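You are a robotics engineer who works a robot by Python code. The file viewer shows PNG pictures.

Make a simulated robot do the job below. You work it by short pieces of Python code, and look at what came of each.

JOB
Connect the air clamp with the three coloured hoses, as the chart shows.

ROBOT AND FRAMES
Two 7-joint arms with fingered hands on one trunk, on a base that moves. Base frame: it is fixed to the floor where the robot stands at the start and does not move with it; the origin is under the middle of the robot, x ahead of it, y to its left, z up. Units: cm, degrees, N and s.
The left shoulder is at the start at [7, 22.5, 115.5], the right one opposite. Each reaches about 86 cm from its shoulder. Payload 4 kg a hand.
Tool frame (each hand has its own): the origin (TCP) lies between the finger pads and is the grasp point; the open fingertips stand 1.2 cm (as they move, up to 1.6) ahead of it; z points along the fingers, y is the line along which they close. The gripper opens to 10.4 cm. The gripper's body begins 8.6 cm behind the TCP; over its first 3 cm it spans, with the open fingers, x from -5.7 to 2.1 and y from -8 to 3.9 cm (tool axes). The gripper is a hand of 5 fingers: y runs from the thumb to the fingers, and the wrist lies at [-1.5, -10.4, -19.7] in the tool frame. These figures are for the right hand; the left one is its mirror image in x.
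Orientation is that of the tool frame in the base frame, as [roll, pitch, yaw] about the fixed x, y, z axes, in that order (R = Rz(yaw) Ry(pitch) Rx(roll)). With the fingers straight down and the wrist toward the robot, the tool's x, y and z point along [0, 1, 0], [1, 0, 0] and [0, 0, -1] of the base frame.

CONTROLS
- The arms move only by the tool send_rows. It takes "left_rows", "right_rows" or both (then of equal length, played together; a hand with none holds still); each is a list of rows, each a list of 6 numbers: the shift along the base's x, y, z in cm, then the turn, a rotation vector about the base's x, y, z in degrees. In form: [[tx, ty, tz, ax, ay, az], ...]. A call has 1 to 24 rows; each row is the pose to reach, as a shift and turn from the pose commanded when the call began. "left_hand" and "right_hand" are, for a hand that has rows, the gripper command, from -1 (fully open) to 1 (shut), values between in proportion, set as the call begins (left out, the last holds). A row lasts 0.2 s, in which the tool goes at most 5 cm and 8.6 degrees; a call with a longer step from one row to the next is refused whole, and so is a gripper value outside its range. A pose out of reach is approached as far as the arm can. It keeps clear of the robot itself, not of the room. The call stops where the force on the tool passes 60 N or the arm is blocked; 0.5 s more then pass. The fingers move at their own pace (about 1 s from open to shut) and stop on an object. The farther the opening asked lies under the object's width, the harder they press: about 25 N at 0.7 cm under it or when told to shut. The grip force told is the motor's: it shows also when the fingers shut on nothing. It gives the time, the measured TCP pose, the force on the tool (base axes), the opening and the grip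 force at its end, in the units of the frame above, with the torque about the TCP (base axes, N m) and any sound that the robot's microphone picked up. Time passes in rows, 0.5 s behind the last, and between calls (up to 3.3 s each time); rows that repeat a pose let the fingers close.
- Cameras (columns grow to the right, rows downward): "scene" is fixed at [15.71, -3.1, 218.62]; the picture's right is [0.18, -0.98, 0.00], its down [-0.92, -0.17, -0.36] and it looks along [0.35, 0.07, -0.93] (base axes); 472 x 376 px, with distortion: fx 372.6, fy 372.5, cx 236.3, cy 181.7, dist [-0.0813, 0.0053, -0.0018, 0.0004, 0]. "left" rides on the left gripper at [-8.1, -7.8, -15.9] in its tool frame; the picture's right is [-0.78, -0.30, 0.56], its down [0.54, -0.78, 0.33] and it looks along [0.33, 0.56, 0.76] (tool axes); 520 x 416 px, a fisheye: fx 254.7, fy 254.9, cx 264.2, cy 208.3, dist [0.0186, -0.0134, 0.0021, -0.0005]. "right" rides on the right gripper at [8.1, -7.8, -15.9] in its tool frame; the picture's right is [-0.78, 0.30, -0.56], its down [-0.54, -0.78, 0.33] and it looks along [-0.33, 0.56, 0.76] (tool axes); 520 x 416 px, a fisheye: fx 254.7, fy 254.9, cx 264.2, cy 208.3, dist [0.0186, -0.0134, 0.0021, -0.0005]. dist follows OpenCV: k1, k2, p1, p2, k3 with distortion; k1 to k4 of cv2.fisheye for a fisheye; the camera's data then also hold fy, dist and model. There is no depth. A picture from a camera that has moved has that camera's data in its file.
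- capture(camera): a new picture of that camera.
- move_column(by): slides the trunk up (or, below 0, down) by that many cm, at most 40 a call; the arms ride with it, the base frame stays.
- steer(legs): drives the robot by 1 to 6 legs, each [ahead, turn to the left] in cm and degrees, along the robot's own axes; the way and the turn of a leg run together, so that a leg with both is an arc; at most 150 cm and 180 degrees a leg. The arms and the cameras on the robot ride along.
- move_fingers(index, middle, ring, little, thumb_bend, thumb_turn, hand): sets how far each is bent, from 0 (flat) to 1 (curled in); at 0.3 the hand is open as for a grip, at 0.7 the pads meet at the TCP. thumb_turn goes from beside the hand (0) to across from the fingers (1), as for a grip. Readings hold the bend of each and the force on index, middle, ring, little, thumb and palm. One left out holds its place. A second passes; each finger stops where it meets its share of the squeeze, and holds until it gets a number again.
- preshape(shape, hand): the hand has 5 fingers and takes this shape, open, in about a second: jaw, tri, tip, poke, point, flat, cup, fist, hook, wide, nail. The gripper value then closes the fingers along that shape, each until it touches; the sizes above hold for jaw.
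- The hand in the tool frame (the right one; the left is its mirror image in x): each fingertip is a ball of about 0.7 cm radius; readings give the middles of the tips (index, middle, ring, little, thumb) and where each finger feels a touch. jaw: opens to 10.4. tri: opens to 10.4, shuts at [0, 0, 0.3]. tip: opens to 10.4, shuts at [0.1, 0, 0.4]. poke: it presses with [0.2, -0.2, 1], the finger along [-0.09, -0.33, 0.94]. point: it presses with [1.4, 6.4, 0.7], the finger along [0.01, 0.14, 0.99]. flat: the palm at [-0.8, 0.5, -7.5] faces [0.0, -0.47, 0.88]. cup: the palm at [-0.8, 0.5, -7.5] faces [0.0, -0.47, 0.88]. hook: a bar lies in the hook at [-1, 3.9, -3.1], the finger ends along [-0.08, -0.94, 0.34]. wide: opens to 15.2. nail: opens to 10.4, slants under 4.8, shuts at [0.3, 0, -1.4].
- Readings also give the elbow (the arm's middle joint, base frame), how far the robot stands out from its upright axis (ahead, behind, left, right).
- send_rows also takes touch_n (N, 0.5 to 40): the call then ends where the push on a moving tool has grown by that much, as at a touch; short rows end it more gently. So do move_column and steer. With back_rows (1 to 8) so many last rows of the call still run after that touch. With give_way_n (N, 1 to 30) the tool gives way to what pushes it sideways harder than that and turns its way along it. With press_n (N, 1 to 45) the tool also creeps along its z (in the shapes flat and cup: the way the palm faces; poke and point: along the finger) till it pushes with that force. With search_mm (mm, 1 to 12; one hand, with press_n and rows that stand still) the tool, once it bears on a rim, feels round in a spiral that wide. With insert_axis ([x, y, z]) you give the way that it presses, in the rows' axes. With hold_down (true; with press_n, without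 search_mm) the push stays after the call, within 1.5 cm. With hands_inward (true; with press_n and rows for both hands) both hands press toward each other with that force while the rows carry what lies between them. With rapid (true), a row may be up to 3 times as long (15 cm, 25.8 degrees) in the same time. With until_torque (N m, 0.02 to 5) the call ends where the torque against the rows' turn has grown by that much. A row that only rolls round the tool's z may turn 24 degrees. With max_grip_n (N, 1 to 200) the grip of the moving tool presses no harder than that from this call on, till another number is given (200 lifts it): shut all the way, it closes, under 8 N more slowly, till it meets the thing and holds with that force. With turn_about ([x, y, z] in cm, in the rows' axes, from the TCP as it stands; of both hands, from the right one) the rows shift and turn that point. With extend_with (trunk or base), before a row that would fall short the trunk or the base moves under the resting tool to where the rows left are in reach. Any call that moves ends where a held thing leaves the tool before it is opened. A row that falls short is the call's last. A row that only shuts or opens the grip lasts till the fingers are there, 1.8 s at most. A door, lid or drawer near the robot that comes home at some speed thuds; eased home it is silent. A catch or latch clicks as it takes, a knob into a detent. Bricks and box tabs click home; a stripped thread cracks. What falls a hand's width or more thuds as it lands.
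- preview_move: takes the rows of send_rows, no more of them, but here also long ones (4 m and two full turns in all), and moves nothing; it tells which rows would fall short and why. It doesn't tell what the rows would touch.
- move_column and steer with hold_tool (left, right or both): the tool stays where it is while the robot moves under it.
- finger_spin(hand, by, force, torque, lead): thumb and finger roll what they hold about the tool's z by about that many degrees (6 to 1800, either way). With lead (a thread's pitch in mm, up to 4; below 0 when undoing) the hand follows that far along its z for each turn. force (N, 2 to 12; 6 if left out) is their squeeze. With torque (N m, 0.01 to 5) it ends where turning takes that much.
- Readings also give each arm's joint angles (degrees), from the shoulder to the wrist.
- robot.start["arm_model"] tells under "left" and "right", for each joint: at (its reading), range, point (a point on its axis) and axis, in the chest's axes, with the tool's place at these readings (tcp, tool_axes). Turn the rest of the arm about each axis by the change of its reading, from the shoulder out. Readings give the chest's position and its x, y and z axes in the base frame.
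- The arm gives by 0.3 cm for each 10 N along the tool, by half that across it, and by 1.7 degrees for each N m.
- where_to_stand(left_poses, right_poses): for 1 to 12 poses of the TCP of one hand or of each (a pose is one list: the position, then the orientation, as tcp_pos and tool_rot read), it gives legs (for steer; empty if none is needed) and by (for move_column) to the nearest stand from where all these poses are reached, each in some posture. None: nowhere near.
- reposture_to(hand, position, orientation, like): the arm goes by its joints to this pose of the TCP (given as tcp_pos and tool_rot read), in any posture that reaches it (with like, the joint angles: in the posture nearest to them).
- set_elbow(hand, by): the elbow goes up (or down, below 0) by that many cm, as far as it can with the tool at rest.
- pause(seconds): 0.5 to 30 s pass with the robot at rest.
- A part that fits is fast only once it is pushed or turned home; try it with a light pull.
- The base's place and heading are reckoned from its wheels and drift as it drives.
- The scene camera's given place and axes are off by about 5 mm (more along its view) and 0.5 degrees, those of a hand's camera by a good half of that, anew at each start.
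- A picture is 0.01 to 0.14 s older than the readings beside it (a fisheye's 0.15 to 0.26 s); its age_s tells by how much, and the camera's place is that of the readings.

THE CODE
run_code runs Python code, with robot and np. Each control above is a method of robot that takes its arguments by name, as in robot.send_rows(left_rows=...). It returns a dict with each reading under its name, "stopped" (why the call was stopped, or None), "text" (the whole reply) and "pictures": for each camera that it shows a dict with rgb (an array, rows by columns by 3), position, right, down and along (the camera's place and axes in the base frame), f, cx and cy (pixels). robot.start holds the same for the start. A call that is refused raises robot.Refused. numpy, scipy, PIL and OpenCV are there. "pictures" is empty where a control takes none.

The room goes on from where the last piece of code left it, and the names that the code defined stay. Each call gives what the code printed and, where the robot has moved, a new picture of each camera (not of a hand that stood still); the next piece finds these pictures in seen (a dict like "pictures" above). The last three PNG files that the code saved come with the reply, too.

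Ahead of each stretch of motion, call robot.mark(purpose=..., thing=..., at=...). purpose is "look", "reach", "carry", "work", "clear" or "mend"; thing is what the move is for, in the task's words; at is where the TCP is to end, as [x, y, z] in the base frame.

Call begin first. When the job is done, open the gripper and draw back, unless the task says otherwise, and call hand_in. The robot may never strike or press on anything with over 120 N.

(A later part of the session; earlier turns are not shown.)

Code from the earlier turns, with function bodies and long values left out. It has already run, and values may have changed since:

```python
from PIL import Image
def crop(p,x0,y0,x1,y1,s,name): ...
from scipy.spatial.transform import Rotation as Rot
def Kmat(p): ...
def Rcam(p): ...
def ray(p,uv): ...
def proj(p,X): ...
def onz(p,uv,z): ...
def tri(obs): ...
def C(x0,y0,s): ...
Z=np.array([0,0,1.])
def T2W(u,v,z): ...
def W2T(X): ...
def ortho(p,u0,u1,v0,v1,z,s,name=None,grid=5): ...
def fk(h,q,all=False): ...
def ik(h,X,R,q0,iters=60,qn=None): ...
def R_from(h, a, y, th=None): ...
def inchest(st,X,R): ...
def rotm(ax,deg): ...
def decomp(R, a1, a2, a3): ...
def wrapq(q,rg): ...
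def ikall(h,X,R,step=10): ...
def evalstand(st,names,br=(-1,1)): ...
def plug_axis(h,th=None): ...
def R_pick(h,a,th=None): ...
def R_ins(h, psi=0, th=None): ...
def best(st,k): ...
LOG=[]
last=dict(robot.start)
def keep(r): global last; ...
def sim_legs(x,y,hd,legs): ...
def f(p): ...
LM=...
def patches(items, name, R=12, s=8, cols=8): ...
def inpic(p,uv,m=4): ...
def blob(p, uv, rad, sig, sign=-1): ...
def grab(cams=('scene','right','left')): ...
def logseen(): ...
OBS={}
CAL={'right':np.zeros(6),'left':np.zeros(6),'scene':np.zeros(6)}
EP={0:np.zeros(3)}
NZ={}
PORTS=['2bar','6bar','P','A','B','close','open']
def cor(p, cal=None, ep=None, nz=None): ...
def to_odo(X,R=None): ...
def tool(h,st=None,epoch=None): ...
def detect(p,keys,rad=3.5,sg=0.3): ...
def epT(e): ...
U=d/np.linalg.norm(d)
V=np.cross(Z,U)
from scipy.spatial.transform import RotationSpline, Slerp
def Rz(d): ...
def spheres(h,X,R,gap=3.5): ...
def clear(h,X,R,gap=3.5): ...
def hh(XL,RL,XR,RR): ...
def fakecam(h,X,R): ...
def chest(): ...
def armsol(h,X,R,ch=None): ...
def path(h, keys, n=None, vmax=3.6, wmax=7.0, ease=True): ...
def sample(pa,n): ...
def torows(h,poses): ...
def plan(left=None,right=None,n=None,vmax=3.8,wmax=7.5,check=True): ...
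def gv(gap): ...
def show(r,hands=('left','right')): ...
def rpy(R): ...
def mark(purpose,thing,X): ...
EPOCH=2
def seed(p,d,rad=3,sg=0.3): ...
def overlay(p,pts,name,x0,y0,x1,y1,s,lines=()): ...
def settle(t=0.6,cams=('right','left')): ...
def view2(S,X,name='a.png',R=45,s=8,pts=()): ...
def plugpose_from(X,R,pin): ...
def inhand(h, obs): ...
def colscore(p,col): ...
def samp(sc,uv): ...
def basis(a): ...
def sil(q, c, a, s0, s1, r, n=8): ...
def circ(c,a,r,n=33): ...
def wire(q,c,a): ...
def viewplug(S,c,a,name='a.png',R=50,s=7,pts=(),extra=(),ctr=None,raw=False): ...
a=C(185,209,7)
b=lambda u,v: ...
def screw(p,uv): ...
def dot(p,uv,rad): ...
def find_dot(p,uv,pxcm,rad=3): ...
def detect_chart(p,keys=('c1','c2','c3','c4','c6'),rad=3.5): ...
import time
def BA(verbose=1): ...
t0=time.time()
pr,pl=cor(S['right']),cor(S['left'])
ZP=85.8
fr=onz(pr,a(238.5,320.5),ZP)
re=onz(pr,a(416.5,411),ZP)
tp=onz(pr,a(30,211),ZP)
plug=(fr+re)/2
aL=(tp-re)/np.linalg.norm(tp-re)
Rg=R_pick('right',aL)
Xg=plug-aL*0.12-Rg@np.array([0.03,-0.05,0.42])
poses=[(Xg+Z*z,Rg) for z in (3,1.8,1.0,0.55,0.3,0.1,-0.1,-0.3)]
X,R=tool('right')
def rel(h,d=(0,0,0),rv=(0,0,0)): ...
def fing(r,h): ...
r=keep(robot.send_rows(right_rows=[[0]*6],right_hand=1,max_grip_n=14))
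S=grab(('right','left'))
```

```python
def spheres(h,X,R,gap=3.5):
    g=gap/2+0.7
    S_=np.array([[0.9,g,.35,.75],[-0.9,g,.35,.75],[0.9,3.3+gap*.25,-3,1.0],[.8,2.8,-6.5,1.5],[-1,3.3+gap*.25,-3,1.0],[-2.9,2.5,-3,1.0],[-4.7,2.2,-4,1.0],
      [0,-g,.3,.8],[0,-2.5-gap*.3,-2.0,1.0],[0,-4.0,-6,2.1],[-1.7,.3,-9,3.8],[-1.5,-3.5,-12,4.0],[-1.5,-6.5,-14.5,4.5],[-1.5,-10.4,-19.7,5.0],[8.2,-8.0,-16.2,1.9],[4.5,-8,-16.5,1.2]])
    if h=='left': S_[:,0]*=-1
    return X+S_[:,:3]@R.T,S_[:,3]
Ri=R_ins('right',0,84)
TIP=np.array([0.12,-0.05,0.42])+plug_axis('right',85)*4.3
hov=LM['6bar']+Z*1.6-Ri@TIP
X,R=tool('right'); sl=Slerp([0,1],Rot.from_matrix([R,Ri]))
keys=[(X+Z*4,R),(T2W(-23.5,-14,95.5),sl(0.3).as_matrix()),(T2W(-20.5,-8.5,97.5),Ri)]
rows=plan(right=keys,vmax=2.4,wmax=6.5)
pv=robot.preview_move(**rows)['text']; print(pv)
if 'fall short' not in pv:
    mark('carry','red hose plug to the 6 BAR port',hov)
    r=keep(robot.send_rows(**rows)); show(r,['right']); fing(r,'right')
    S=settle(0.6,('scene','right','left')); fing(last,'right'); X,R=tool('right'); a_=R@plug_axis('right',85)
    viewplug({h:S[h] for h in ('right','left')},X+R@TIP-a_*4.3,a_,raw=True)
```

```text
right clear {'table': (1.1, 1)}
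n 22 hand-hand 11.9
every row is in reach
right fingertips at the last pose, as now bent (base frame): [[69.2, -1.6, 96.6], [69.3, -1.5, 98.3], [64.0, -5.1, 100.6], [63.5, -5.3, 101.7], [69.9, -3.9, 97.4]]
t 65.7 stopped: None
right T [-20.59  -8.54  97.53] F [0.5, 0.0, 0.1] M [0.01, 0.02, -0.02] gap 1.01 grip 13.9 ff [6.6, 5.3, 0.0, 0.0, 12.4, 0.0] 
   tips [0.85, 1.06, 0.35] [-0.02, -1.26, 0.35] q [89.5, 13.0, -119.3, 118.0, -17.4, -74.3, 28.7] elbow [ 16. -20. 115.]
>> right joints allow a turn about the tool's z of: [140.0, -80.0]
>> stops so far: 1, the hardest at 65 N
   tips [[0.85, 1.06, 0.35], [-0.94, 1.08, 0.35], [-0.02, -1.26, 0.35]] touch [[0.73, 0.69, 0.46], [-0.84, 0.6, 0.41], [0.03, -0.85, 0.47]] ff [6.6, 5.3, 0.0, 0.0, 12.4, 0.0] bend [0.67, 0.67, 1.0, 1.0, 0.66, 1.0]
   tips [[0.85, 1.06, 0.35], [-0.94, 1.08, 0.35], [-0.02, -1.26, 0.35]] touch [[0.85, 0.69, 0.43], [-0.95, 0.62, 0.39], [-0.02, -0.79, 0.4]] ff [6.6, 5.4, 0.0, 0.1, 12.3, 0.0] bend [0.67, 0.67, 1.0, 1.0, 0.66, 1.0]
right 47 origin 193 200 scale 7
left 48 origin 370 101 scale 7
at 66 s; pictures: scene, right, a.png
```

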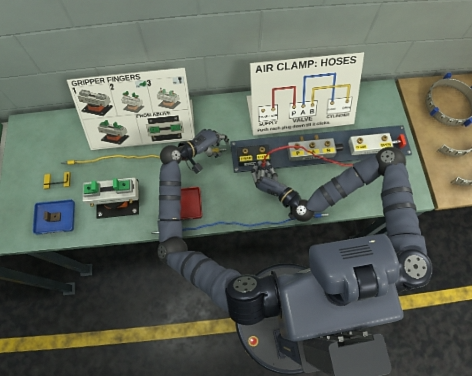

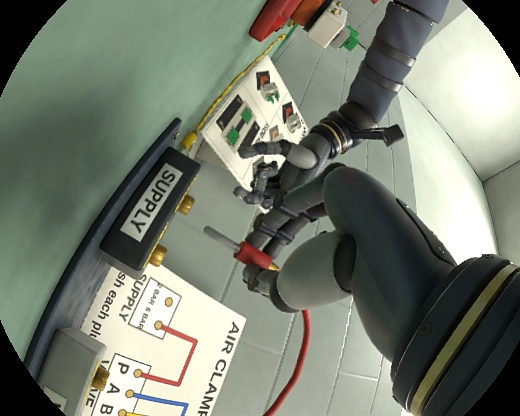

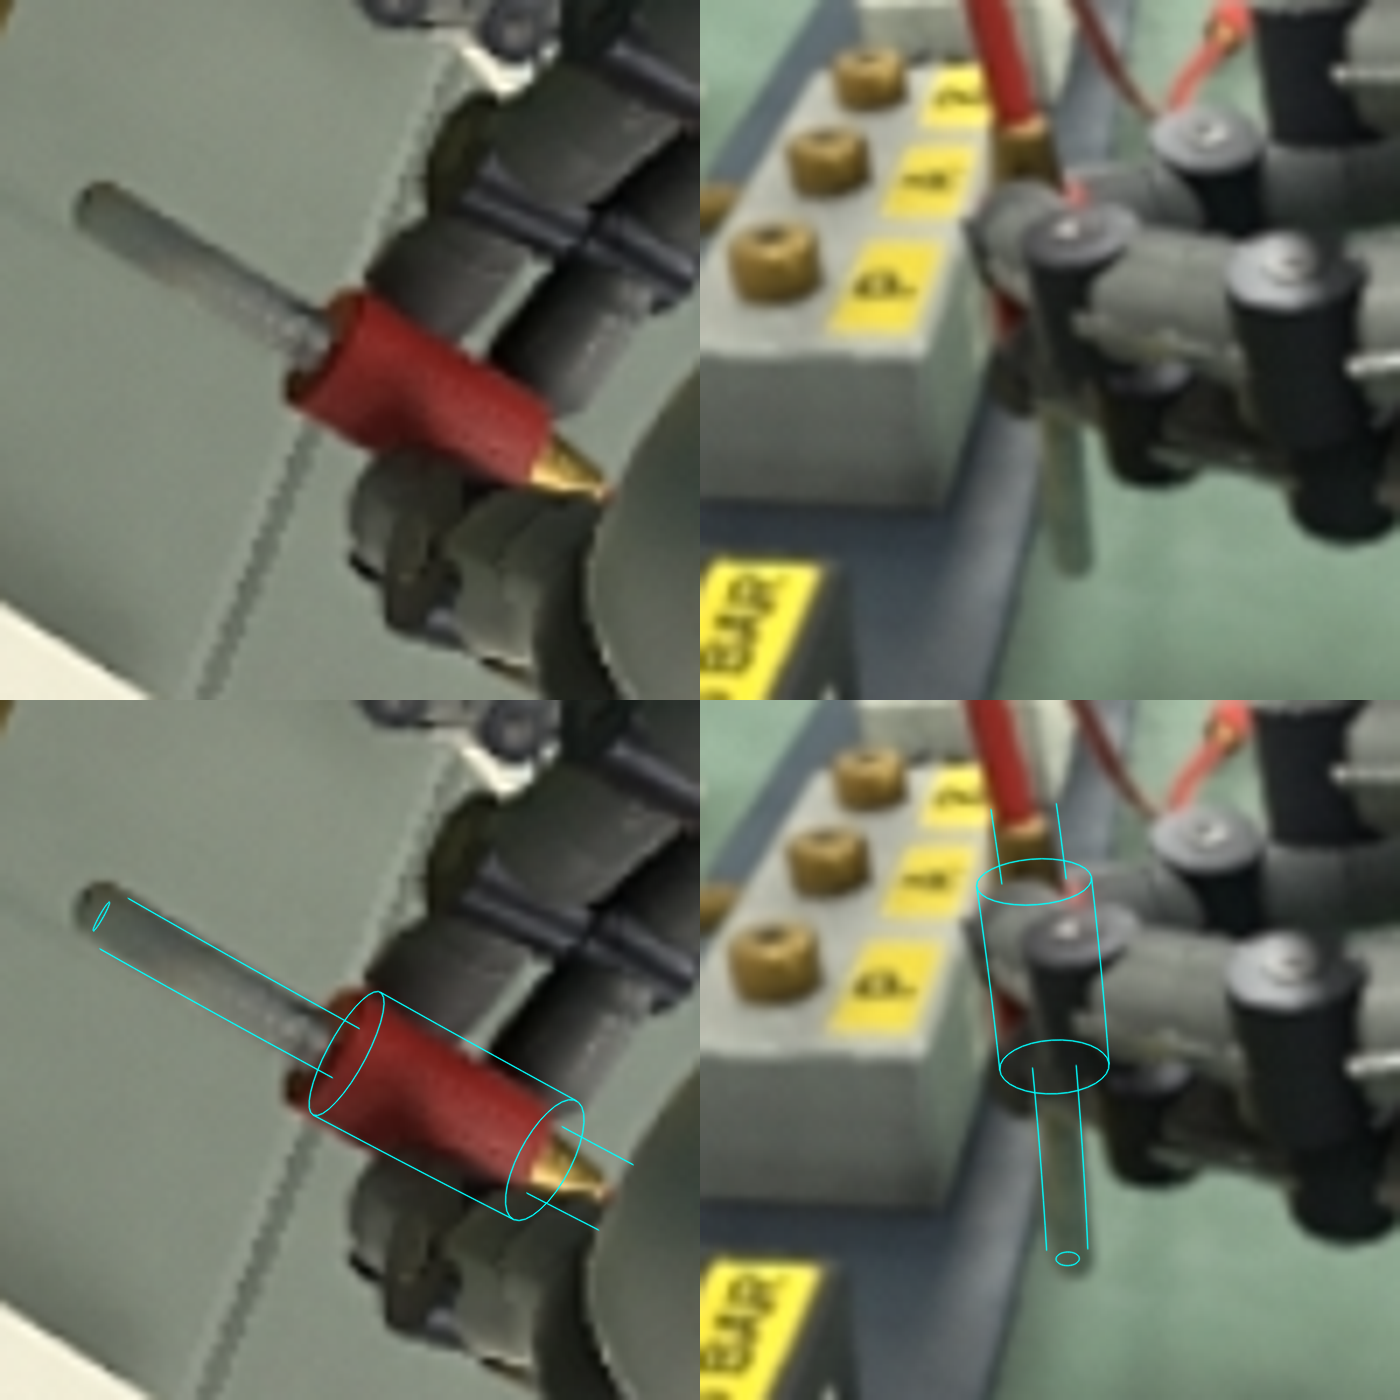

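```python
def plane(q,uv1,uv2):
    o,d1=ray(q,uv1); _,d2=ray(q,uv2); n=np.cross(d1,d2); return n/np.linalg.norm(n)
def measure(h,S,tipc,back):
    # tipc: centre of the nipple's round end in each picture; back: a point further up the axis
    qs={c:cor(S[c]) for c in tipc}
    Xc,e=tri([(qs[c],tipc[c]) for c in qs])
    ns=[plane(qs[c],tipc[c],back[c]) for c in qs]; a_=np.cross(ns[0],ns[1]); a_/=np.linalg.norm(a_)
    X,R=tool(h,S[h]['st'],S[h]['epoch'])
    if a_@R@plug_axis(h,85)<0: a_=-a_
    tip=Xc+a_*0.3
    print('tip T',W2T(tip),'res',e,'lean (U,V) deg',np.degrees([a_@U,a_@V]),'tool tip',R.T@(tip-X),'tool axis',R.T@a_,'theta %.1f'%np.degrees(np.arccos((R.T@a_)[2])))
    return tip,a_,R.T@(tip-X),R.T@a_
it=detect(S['left'],['2bar','6bar','P','A'],3)+detect_chart(S['left'],rad=2)+detect_chart(S['right'],rad=3); BA(1)
a=C(193,200,7); b=lambda u,v:C(370,101,7)(u-700,v)
tip,a_,TIP,AX=measure('right',S,{'right':a(101,210),'left':b(1071,556)},{'right':a(323,347),'left':b(1020,122)})
viewplug({h:S[h] for h in ('right','left')},tip-a_*4.3,a_)
print(clear('right',LM['6bar']-Ri@TIP-Z*3,Ri,1))
crop(S['scene'],220,110,430,240,6,'b.png')
```

```text
ep [ 0.46 -0.48 -0.69]
41 left 8 rms 0.14 max 0.29 c3 [-0.   -0.    0.   -0.02  0.01 -0.01]
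47 right 4 rms 0.13 max 0.29 c4 [ 0.02 -0.02  0.03  0.09  0.08  0.  ]
48 left 8 rms 0.12 max 0.22 c3 [-0.01  0.    0.01 -0.03 -0.02  0.01]
tip T [-20.62  -8.3   92.79] res [0.16 0.31 0.04 0.47] lean (U,V) deg [-1.93 -2.7 ] tool tip [4.67 0.05 0.76] tool axis [1.   0.03 0.06] theta 86.5
right 47 origin 189 199 scale 7
left 48 origin 370 104 scale 7
{'table': (np.float64(-0.4), 14), 'plate': (np.float64(5.2), 0), 'supply': (np.float64(0.9), 0), 'valve': (np.float64(5.3), 9)}
at 66 s; pictures: a.png, b.png
```

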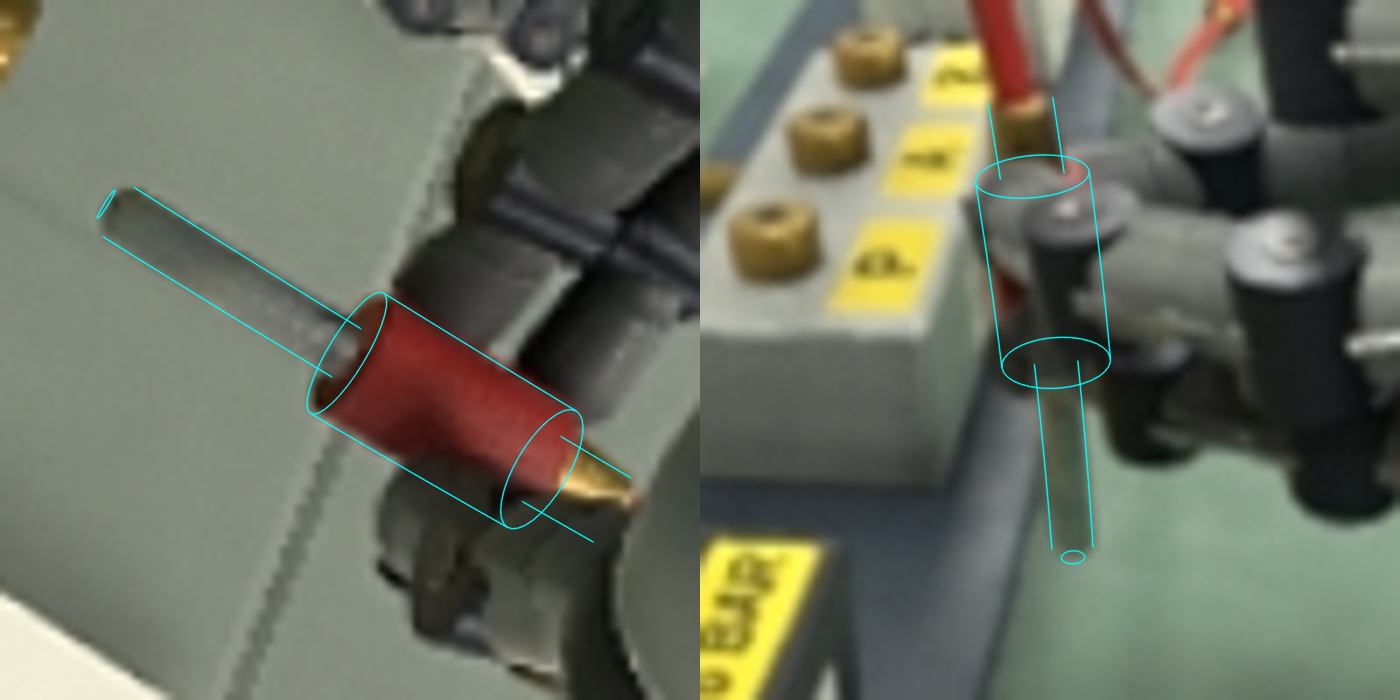

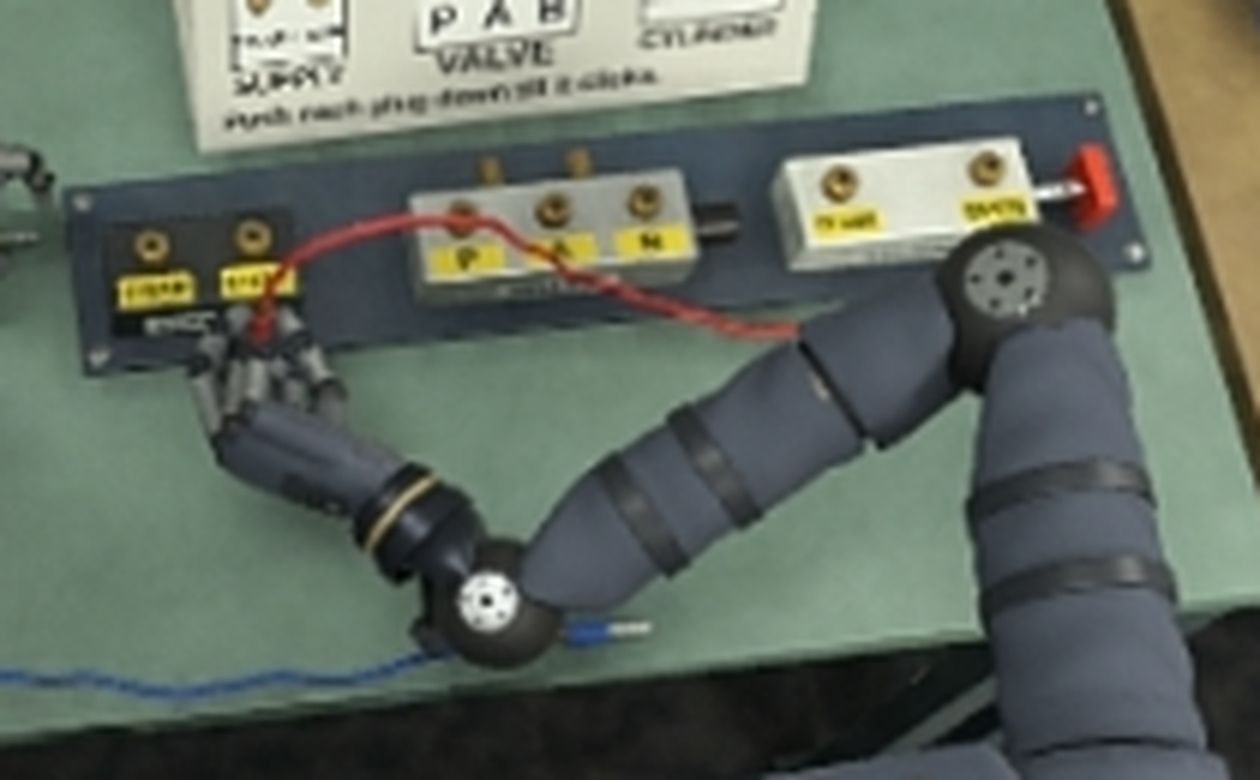

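```python
ims=[]
for i,j in ((27,28),(47,48)):
    ql=cor(LOG[j]); Rc=Rcam(ql); c0=ql['position']; q=cor(LOG[i]); uv=proj(q,c0); x0,y0=int(uv[0])-22,int(uv[1])-22
    L=[]
    hw=1.0
    for z in (0,-1.8): L.append([c0+Rc@np.array([sx*hw,sy*hw,z]) for sx,sy in((1,1),(1,-1),(-1,-1),(-1,1),(1,1))])
    ims.append(np.vstack([overlay(LOG[i],[c0],None,x0,y0,x0+44,y0+44,12),overlay(LOG[i],[c0],None,x0,y0,x0+44,y0+44,12,L)]))
    print(np.linalg.norm(c0-q['position']),Rc.T@(q['position']-c0))
Image.fromarray(np.hstack(ims)).save('a.png')
```

```text
33.28506144160505 [26.07 -9.19 18.55]
36.186460735284456 [32.6  -4.19 15.15]
at 66 s; pictures: a.png
```

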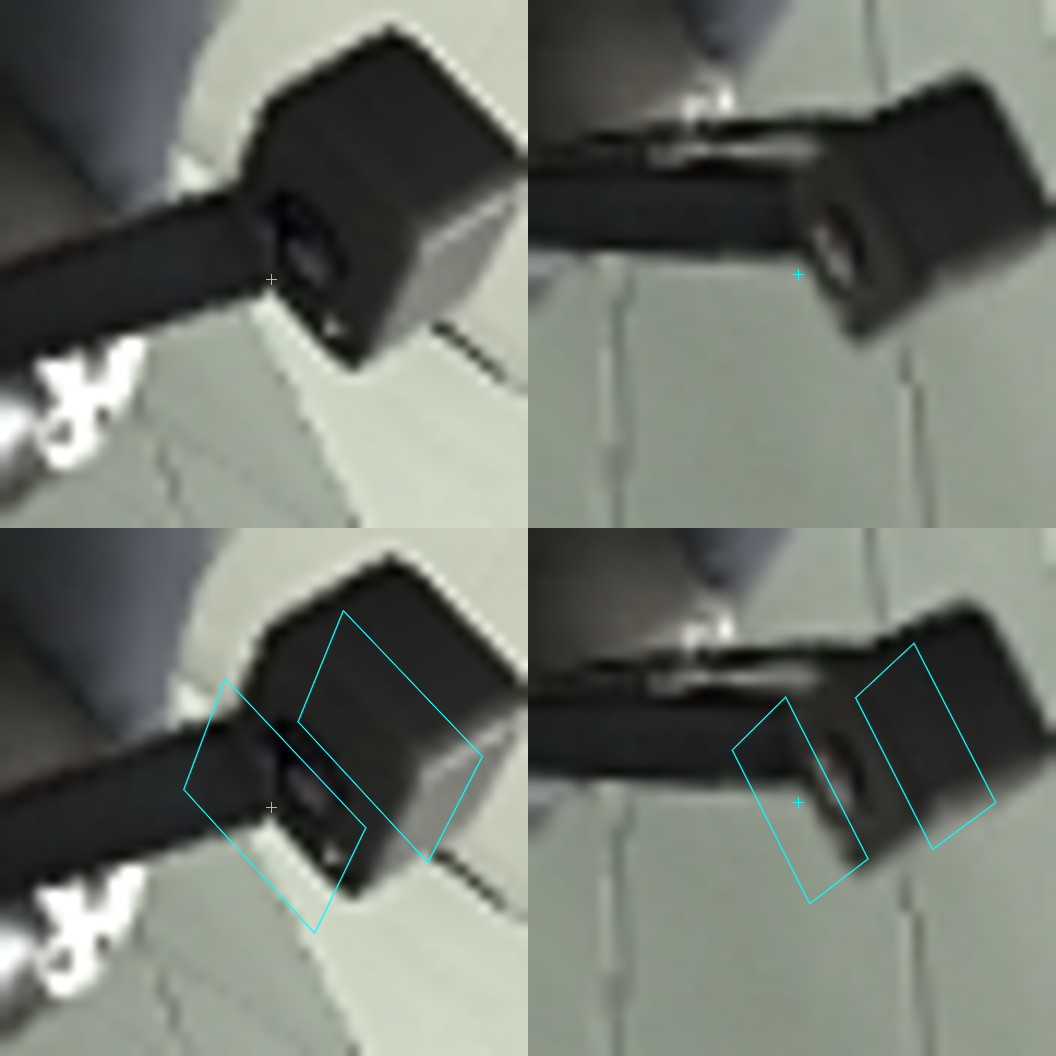

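```python
def camlow(h,X,R):
    p=fakecam(h,X,R); Rc=Rcam(p); c=p['position']-1.3*Rc[:,2]
    return c[2]-1.05*(abs(Rc[2,0])+abs(Rc[2,1]))-0.9*abs(Rc[2,2])
def R_up(h,AX,psi,thh):
    # hand pitched thh from the vertical, the plug with no sideways lean
    R=R_ins(h,psi,thh); a_=R@AX; y=R[:,1]; zh=np.cross(y,Z); zh/=np.linalg.norm(zh)
    best=min((abs((rotm(zh,d)@a_)@y),d) for d in np.arange(-15,15,0.05))[1]
    return rotm(zh,best)@R
port=LM['6bar']
Ri=R_up('right',AX,0,83.5); print(np.degrees([(Ri@AX)@U,(Ri@AX)@V]))
hov=port+Z*0.7-Ri@TIP
for th in (83.5,82,81,80):
    R_=R_up('right',AX,0,th); X_=port+Z*1.3-R_@(TIP-AX*4.3); print(th,camlow('right',X_,R_))
X,R=tool('right')
rows=plan(right=[(hov+Z*0.9-V*2,Ri),(hov,Ri)],vmax=2.0)
mark('carry','red hose plug to the 6 BAR port',hov)
r=keep(robot.send_rows(**rows)); show(r,['right']); fing(r,'right')
S=settle(0.8); X,R=tool('right'); a_=R@AX; tip=X+R@TIP
def viewins(h,S,port,name='a.png'):
    X,R=tool(h); a_=R@AX; tip=X+R@TIP
    viewplug(S,tip-a_*4.3,a_,name,R=35,s=10,raw=True,ctr=port+Z*1.3,pts=[port],extra=[[port-Z*1.2,port+Z*1.2],circ(port,Z,1.05)])
it=detect(S['left'],['2bar','P','A'],3)+detect_chart(S['left'],rad=2)+detect_chart(S['right'],rad=3); BA(1)
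viewins('right',S,port)
```

```text
[ 0.   -2.99]
83.5 85.14616732771061
82 85.64145260855267
81 85.97442418148654
80 86.30950262987334
right clear {'table': (3.7, 14), 'supply': (4.6, 0)}
n 7 hand-hand 7.8
t 68.2 stopped: None
right T [-19.3    0.23  96.73] F [-0.4, 0.4, -0.4] M [0.08, 0.02, -0.02] gap 1.06 grip 14.3 ff [6.3, 6.4, 0.0, 0.0, 12.9, 0.1] 
   tips [0.85, 1.06, 0.35] [-0.02, -1.26, 0.35] q [91.0, 16.1, -119.6, 104.8, -18.4, -58.1, 32.1] elbow [ 18. -20. 116.]
>> right joints allow a turn about the tool's z of: [150.0, -60.0]
>> stops so far: 1, the hardest at 65 N
   tips [[0.85, 1.06, 0.35], [-0.98, 1.15, 0.21], [-0.02, -1.26, 0.35]] touch [[0.83, 0.7, 0.36], [-0.91, 0.6, 0.42], [0.01, -0.77, 0.36]] ff [6.3, 6.4, 0.0, 0.0, 12.9, 0.1] bend [0.67, 0.68, 1.0, 1.0, 0.66, 1.0]
ep [ 0.48 -0.48 -0.65]
48 left 8 rms 0.13 max 0.22 c4 [-0.01  0.    0.01 -0.03 -0.01  0.03]
49 right 4 rms 0.08 max 0.15 c2 [ 0.    0.01 -0.   -0.03  0.01 -0.01]
50 left 6 rms 0.70 max 2.05 P [ 0.   -0.01  0.01  0.02 -0.01 -0.12]
right 49 origin 175 194 scale 10
left 50 origin 314 138 scale 10
at 69 s; pictures: scene, right, a.png
```

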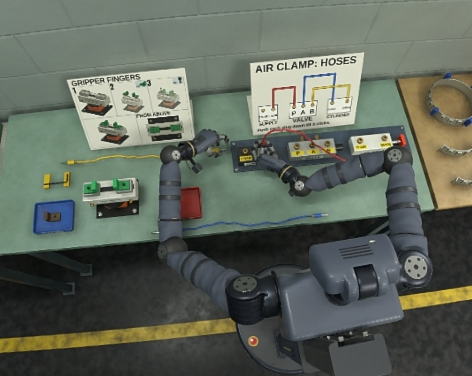

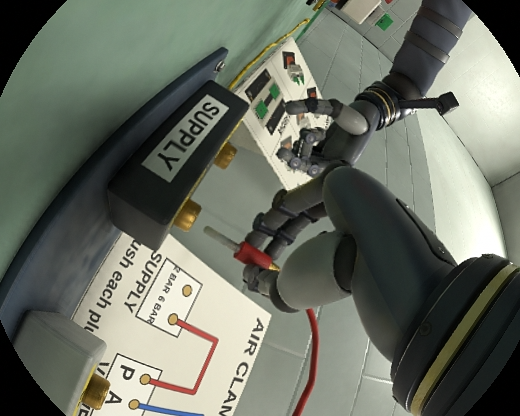

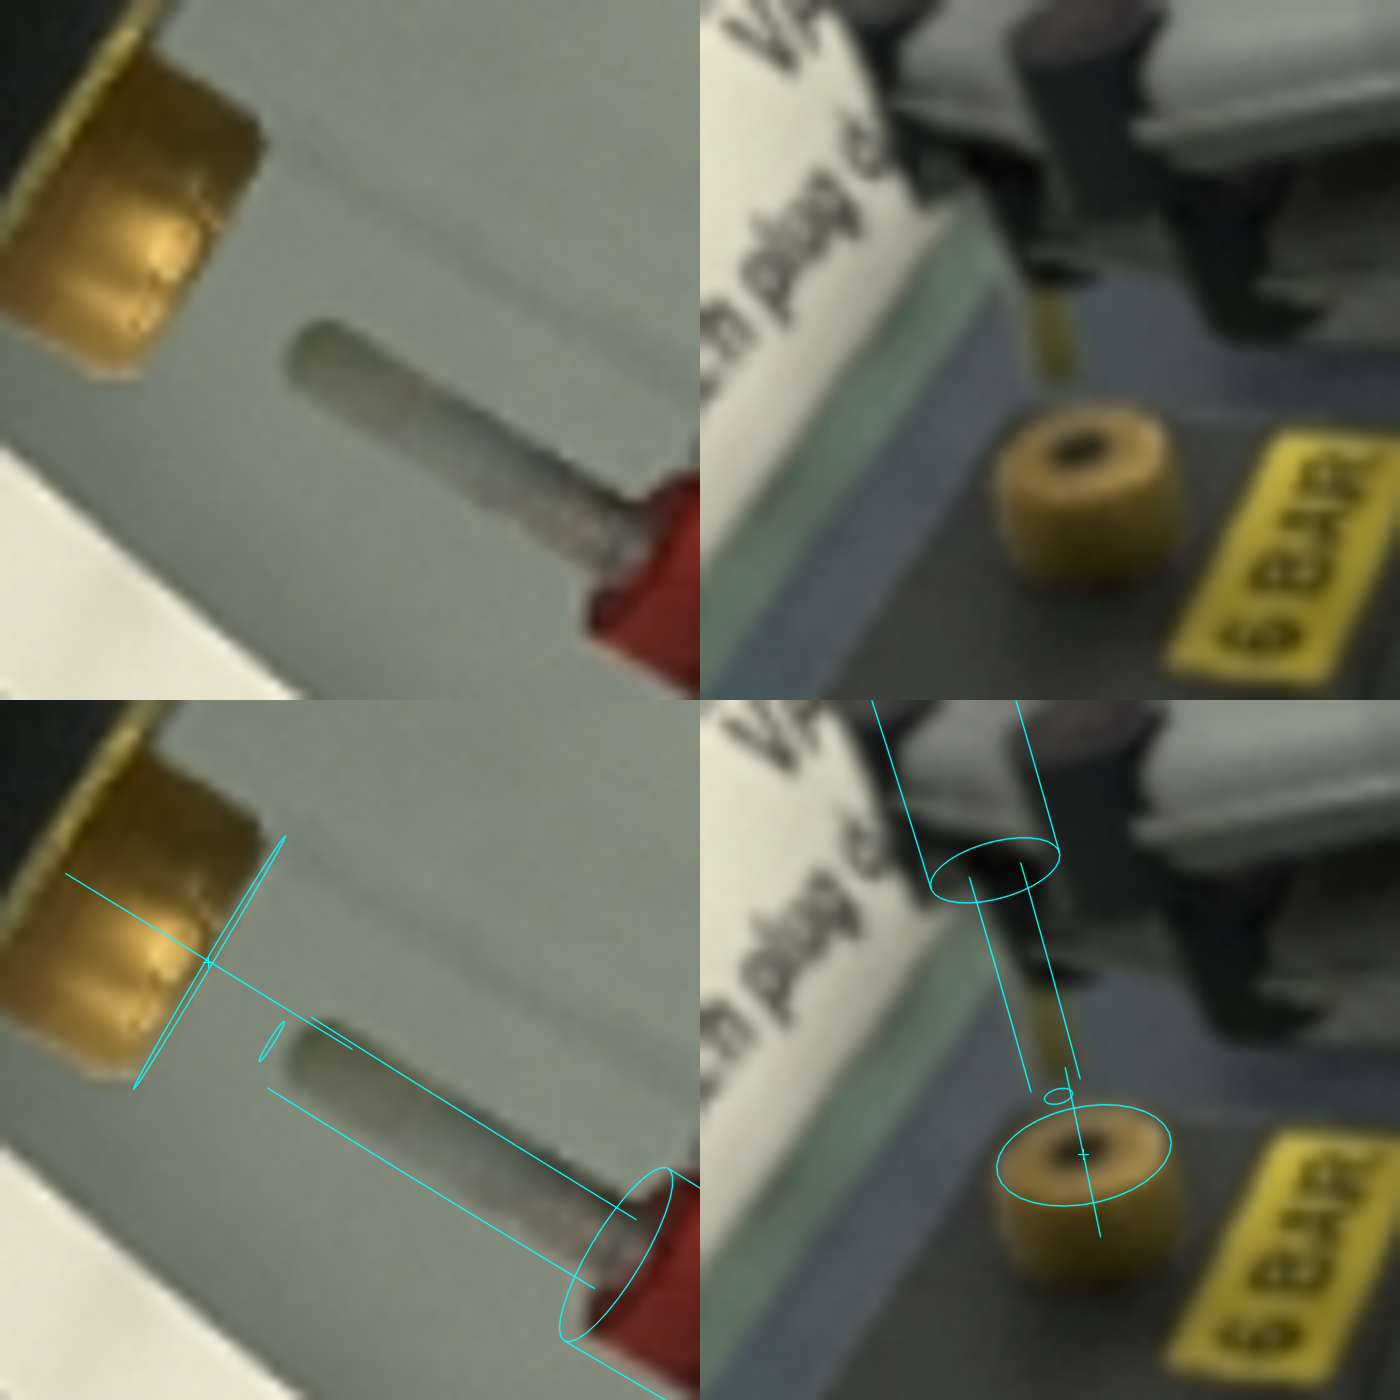

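```python
for k in ('P','A'): OBS.pop((50,k),None)
detect(S['left'],['6bar'],2)
a=C(175,194,10); b=lambda u,v:C(314,138,10)(u-700,v)
OBS[49,'6bar']=(np.array(a(200,256)),0.4)
BA(1)
port=LM['6bar']
Xp,e=tri([(cor(S['right']),a(200,256)),(cor(S['left']),b(1080,450))]); print('port',W2T(Xp),W2T(port),e)
tip,a_,TIP2,AX2=measure('right',S,{'right':a(322,357),'left':b(1056,362)},{'right':a(645,553),'left':b(1003,175)})
print('offset',W2T(tip)-W2T(Xp))
```

```text
ep [ 0.46 -0.48 -0.69]
48 left 8 rms 0.12 max 0.21 c3 [-0.01  0.    0.01 -0.03 -0.02  0.01]
49 right 5 rms 0.11 max 0.21 6bar [ 0.02  0.02 -0.   -0.04  0.    0.03]
50 left 6 rms 0.16 max 0.28 c3 [ 0.01 -0.01 -0.   -0.01  0.01 -0.01]
port [-19.35   0.24  91.26] [-19.35   0.23  91.27] [0.05 0.1  0.03 0.18]
tip T [-19.22   0.36  92.08] res [0.08 0.14 0.03 0.25] lean (U,V) deg [ 0.39 -2.61] tool tip [4.59 0.07 0.62] tool axis [1.   0.03 0.06] theta 86.3
offset [0.13 0.12 0.83]
at 69 s; pictures: none, as the robot has not moved
```

```python
off=-(tip-Xp)*[1,1,0]
rows=[rel('right',off-Z*d) for d in (0.2,0.5,0.8,1.1,1.4,1.7,2.0)]
mark('work','red hose plug into the 6 BAR port',tool('right')[0]+off-Z*3.8)
r=keep(robot.send_rows(right_rows=rows,touch_n=4)); show(r,['right']); fing(r,'right')
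TIP,AX=TIP2,AX2
S=grab(('right','left')); viewins('right',S,port); X,R=tool('right'); print('tip',W2T(X+R@TIP)-W2T(port))
```

```text
t 70.8 stopped: None
right T [-19.54   0.02  94.94] F [0.0, -0.4, 2.6] M [0.02, -0.02, -0.01] gap 1.02 grip 13.7 ff [6.0, 6.4, 0.0, 0.1, 12.6, 0.1] 
   tips [0.89, 1.04, 0.51] [-0.02, -1.26, 0.35] q [89.5, 14.9, -120.9, 103.3, -20.3, -58.9, 33.7] elbow [ 17. -20. 115.]
>> right joints allow a turn about the tool's z of: [150.0, -70.0]
>> stops so far: 1, the hardest at 65 N
   tips [[0.89, 1.04, 0.51], [-0.95, 1.11, 0.42], [-0.02, -1.26, 0.35]] touch [[0.91, 0.68, 0.42], [-0.9, 0.76, 0.33], [-0.06, -0.83, 0.41]] ff [6.0, 6.4, 0.0, 0.1, 12.6, 0.1] bend [0.67, 0.67, 1.0, 1.0, 0.66, 1.0]
right 51 origin 196 209 scale 10
left 52 origin 314 138 scale 10
tip [-0.11 -0.07 -0.95]
at 71 s; pictures: scene, right, a.png
```

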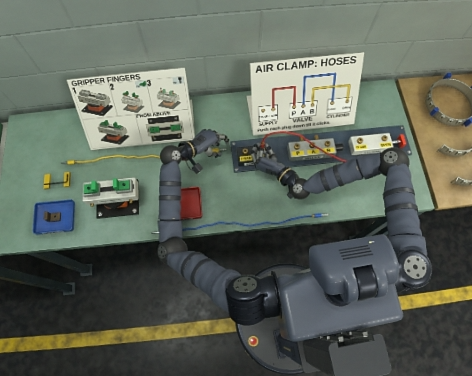

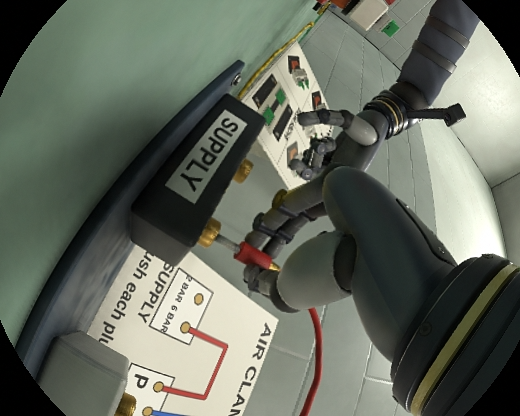

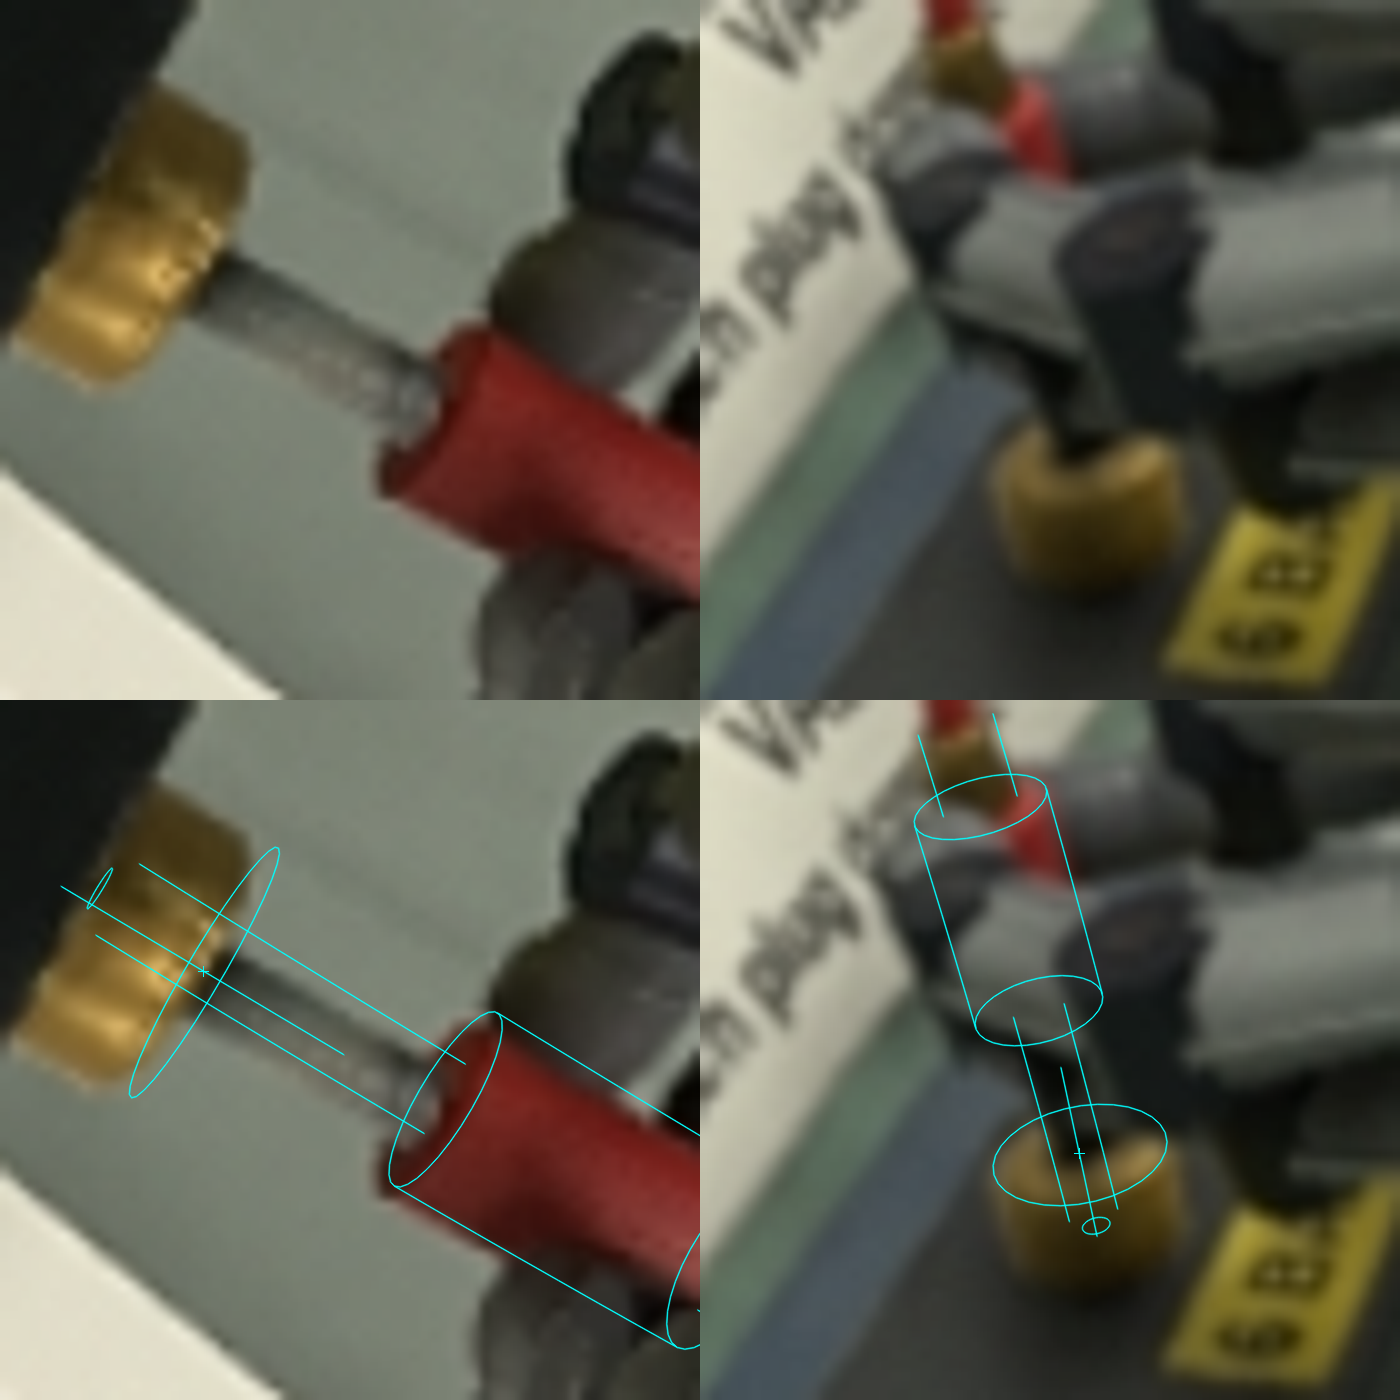

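```python
X,R=tool('right'); yax=R[:,1]
R_=rotm(U,-2)@R; print('pitch check',np.degrees(np.arccos(-R[2,2])),np.degrees(np.arccos(-R_[2,2])),camlow('right',X-Z*2.1,R_))
ds=np.array([0,0.3,0.6,0.9,1.2,1.45,1.7,1.9,2.1])
rows=[rel('right',-Z*d-V*0.03*min(d,1)+U*0.05*min(d,1),-U*2*min(1,d/1.5)) for d in ds]
r=keep(robot.send_rows(right_rows=rows,right_hand=1,max_grip_n=20,touch_n=12)); show(r,['right']); fing(r,'right')
S=grab(('right','left')); viewins('right',S,port); X,R=tool('right'); print('tip',W2T(X+R@TIP)-W2T(port),'cam',camlow('right',X,R))
```

```text
pitch check 83.89736443114987 81.89738491835803 85.46829722807138
t 73.3 stopped: stopped in row 9 (right hand): the force on the tool changed by as much as was asked; the commanded pose now lies on the row's line, as far along as the tool got
right T [-19.57  -0.13  93.79] F [-1.8, -1.7, 4.5] M [-0.01, 0.01, -0.01] gap 0.94 grip 19.8 ff [9.8, 8.3, 0.0, 0.1, 19.3, 0.1] 
   tips [0.89, 1.04, 0.51] [-0.12, -1.24, 0.16] q [88.2, 15.1, -120.3, 102.6, -19.8, -57.7, 33.6] elbow [ 17. -20. 114.]
>> right joints allow a turn about the tool's z of: [140.0, -60.0]
>> stops so far: 1, the hardest at 65 N
>> stopped in row 9 (right hand): the force on the tool changed by as much as was asked; the commanded pose now lies on the row's line, as far along as the tool got
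   tips [[0.89, 1.04, 0.51], [-0.79, 1.03, 0.26], [-0.12, -1.24, 0.16]] touch [[0.92, 0.61, 0.57], [-0.81, 0.65, 0.33], [-0.08, -0.78, 0.3]] ff [9.8, 8.3, 0.0, 0.1, 19.3, 0.1] bend [0.68, 0.68, 1.0, 1.0, 0.65, 1.0]
right 53 origin 209 217 scale 10
left 54 origin 313 139 scale 10
tip [-0.15 -0.38 -2.11] cam 86.33120102794749
at 73 s; pictures: scene, right, a.png
```

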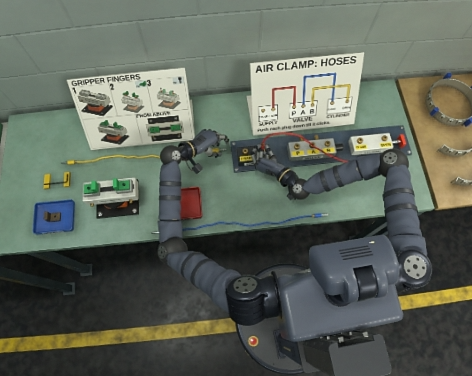

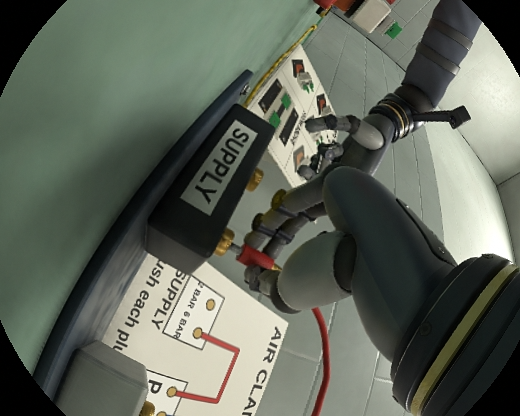

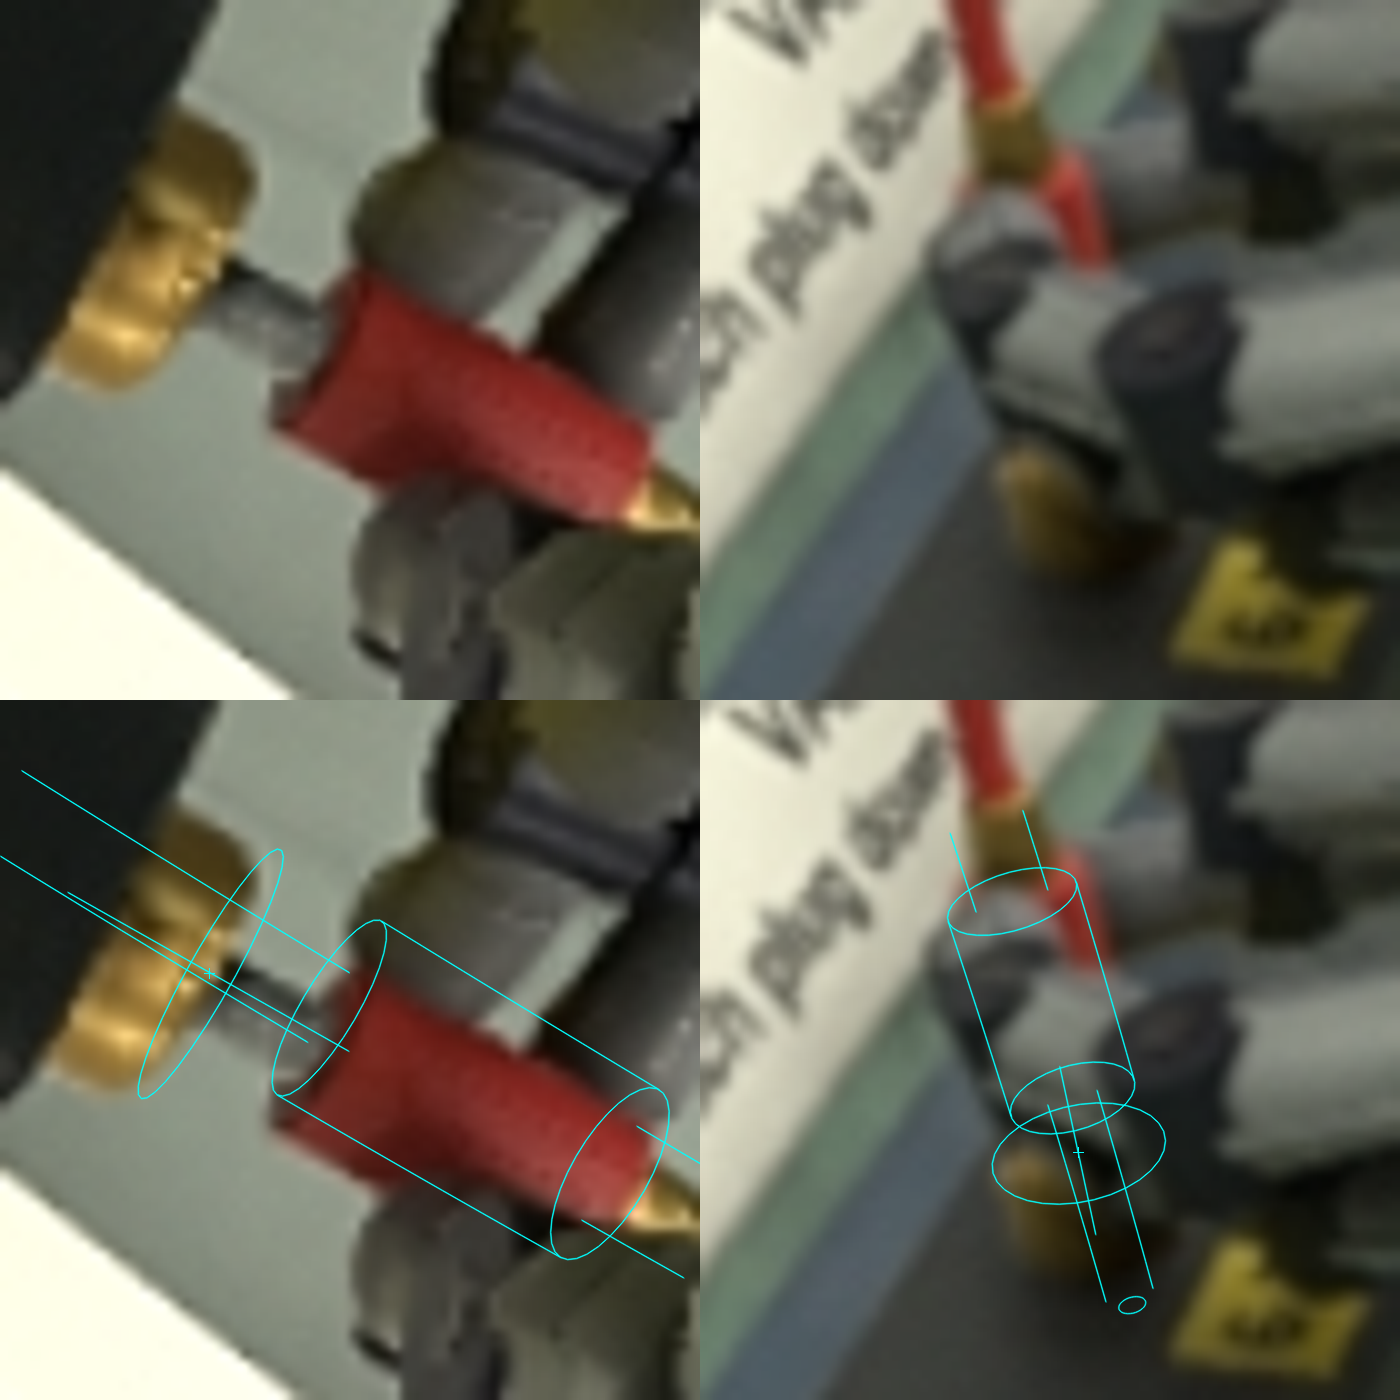

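```python
rows=[rel('right',U*0.13-V*0.05)]*7
r=keep(robot.send_rows(right_rows=rows,right_hand=1,max_grip_n=25,press_n=22,insert_axis=[0,0,-1])); show(r,['right']); fing(r,'right')
S=grab(('right','left')); viewins('right',S,port); X,R=tool('right'); print('tip',W2T(X+R@TIP)-W2T(port),'cam',camlow('right',X,R))
```

```text
t 75.2 stopped: None
right T [-19.49  -0.23  92.56] F [-2.4, -0.9, 14.0] M [-0.01, -0.02, 0.01] gap 0.84 grip 24.7 ff [13.6, 9.6, 0.0, 0.0, 22.3, 0.1] 
   tips [0.88, 1.01, 0.27] [-0.12, -1.24, 0.16] q [85.9, 15.0, -120.4, 101.3, -22.4, -58.0, 34.2] elbow [ 17. -20. 113.]
>> right joints allow a turn about the tool's z of: [140.0, -70.0]
>> heard: snap
>> stops so far: 1, the hardest at 65 N
   tips [[0.88, 1.01, 0.27], [-1.08, 1.02, 0.26], [-0.12, -1.24, 0.16]] touch [[1.03, 0.7, 0.49], [-1.09, 0.56, 0.39], [-0.15, -0.78, 0.35]] ff [13.6, 9.6, 0.0, 0.0, 22.3, 0.1] bend [0.69, 0.68, 1.0, 1.0, 0.65, 1.0]
right 55 origin 220 225 scale 10
left 56 origin 313 138 scale 10
tip [-0.08 -0.44 -3.34] cam 84.91694056530154
at 75 s; pictures: scene, right, a.png
```

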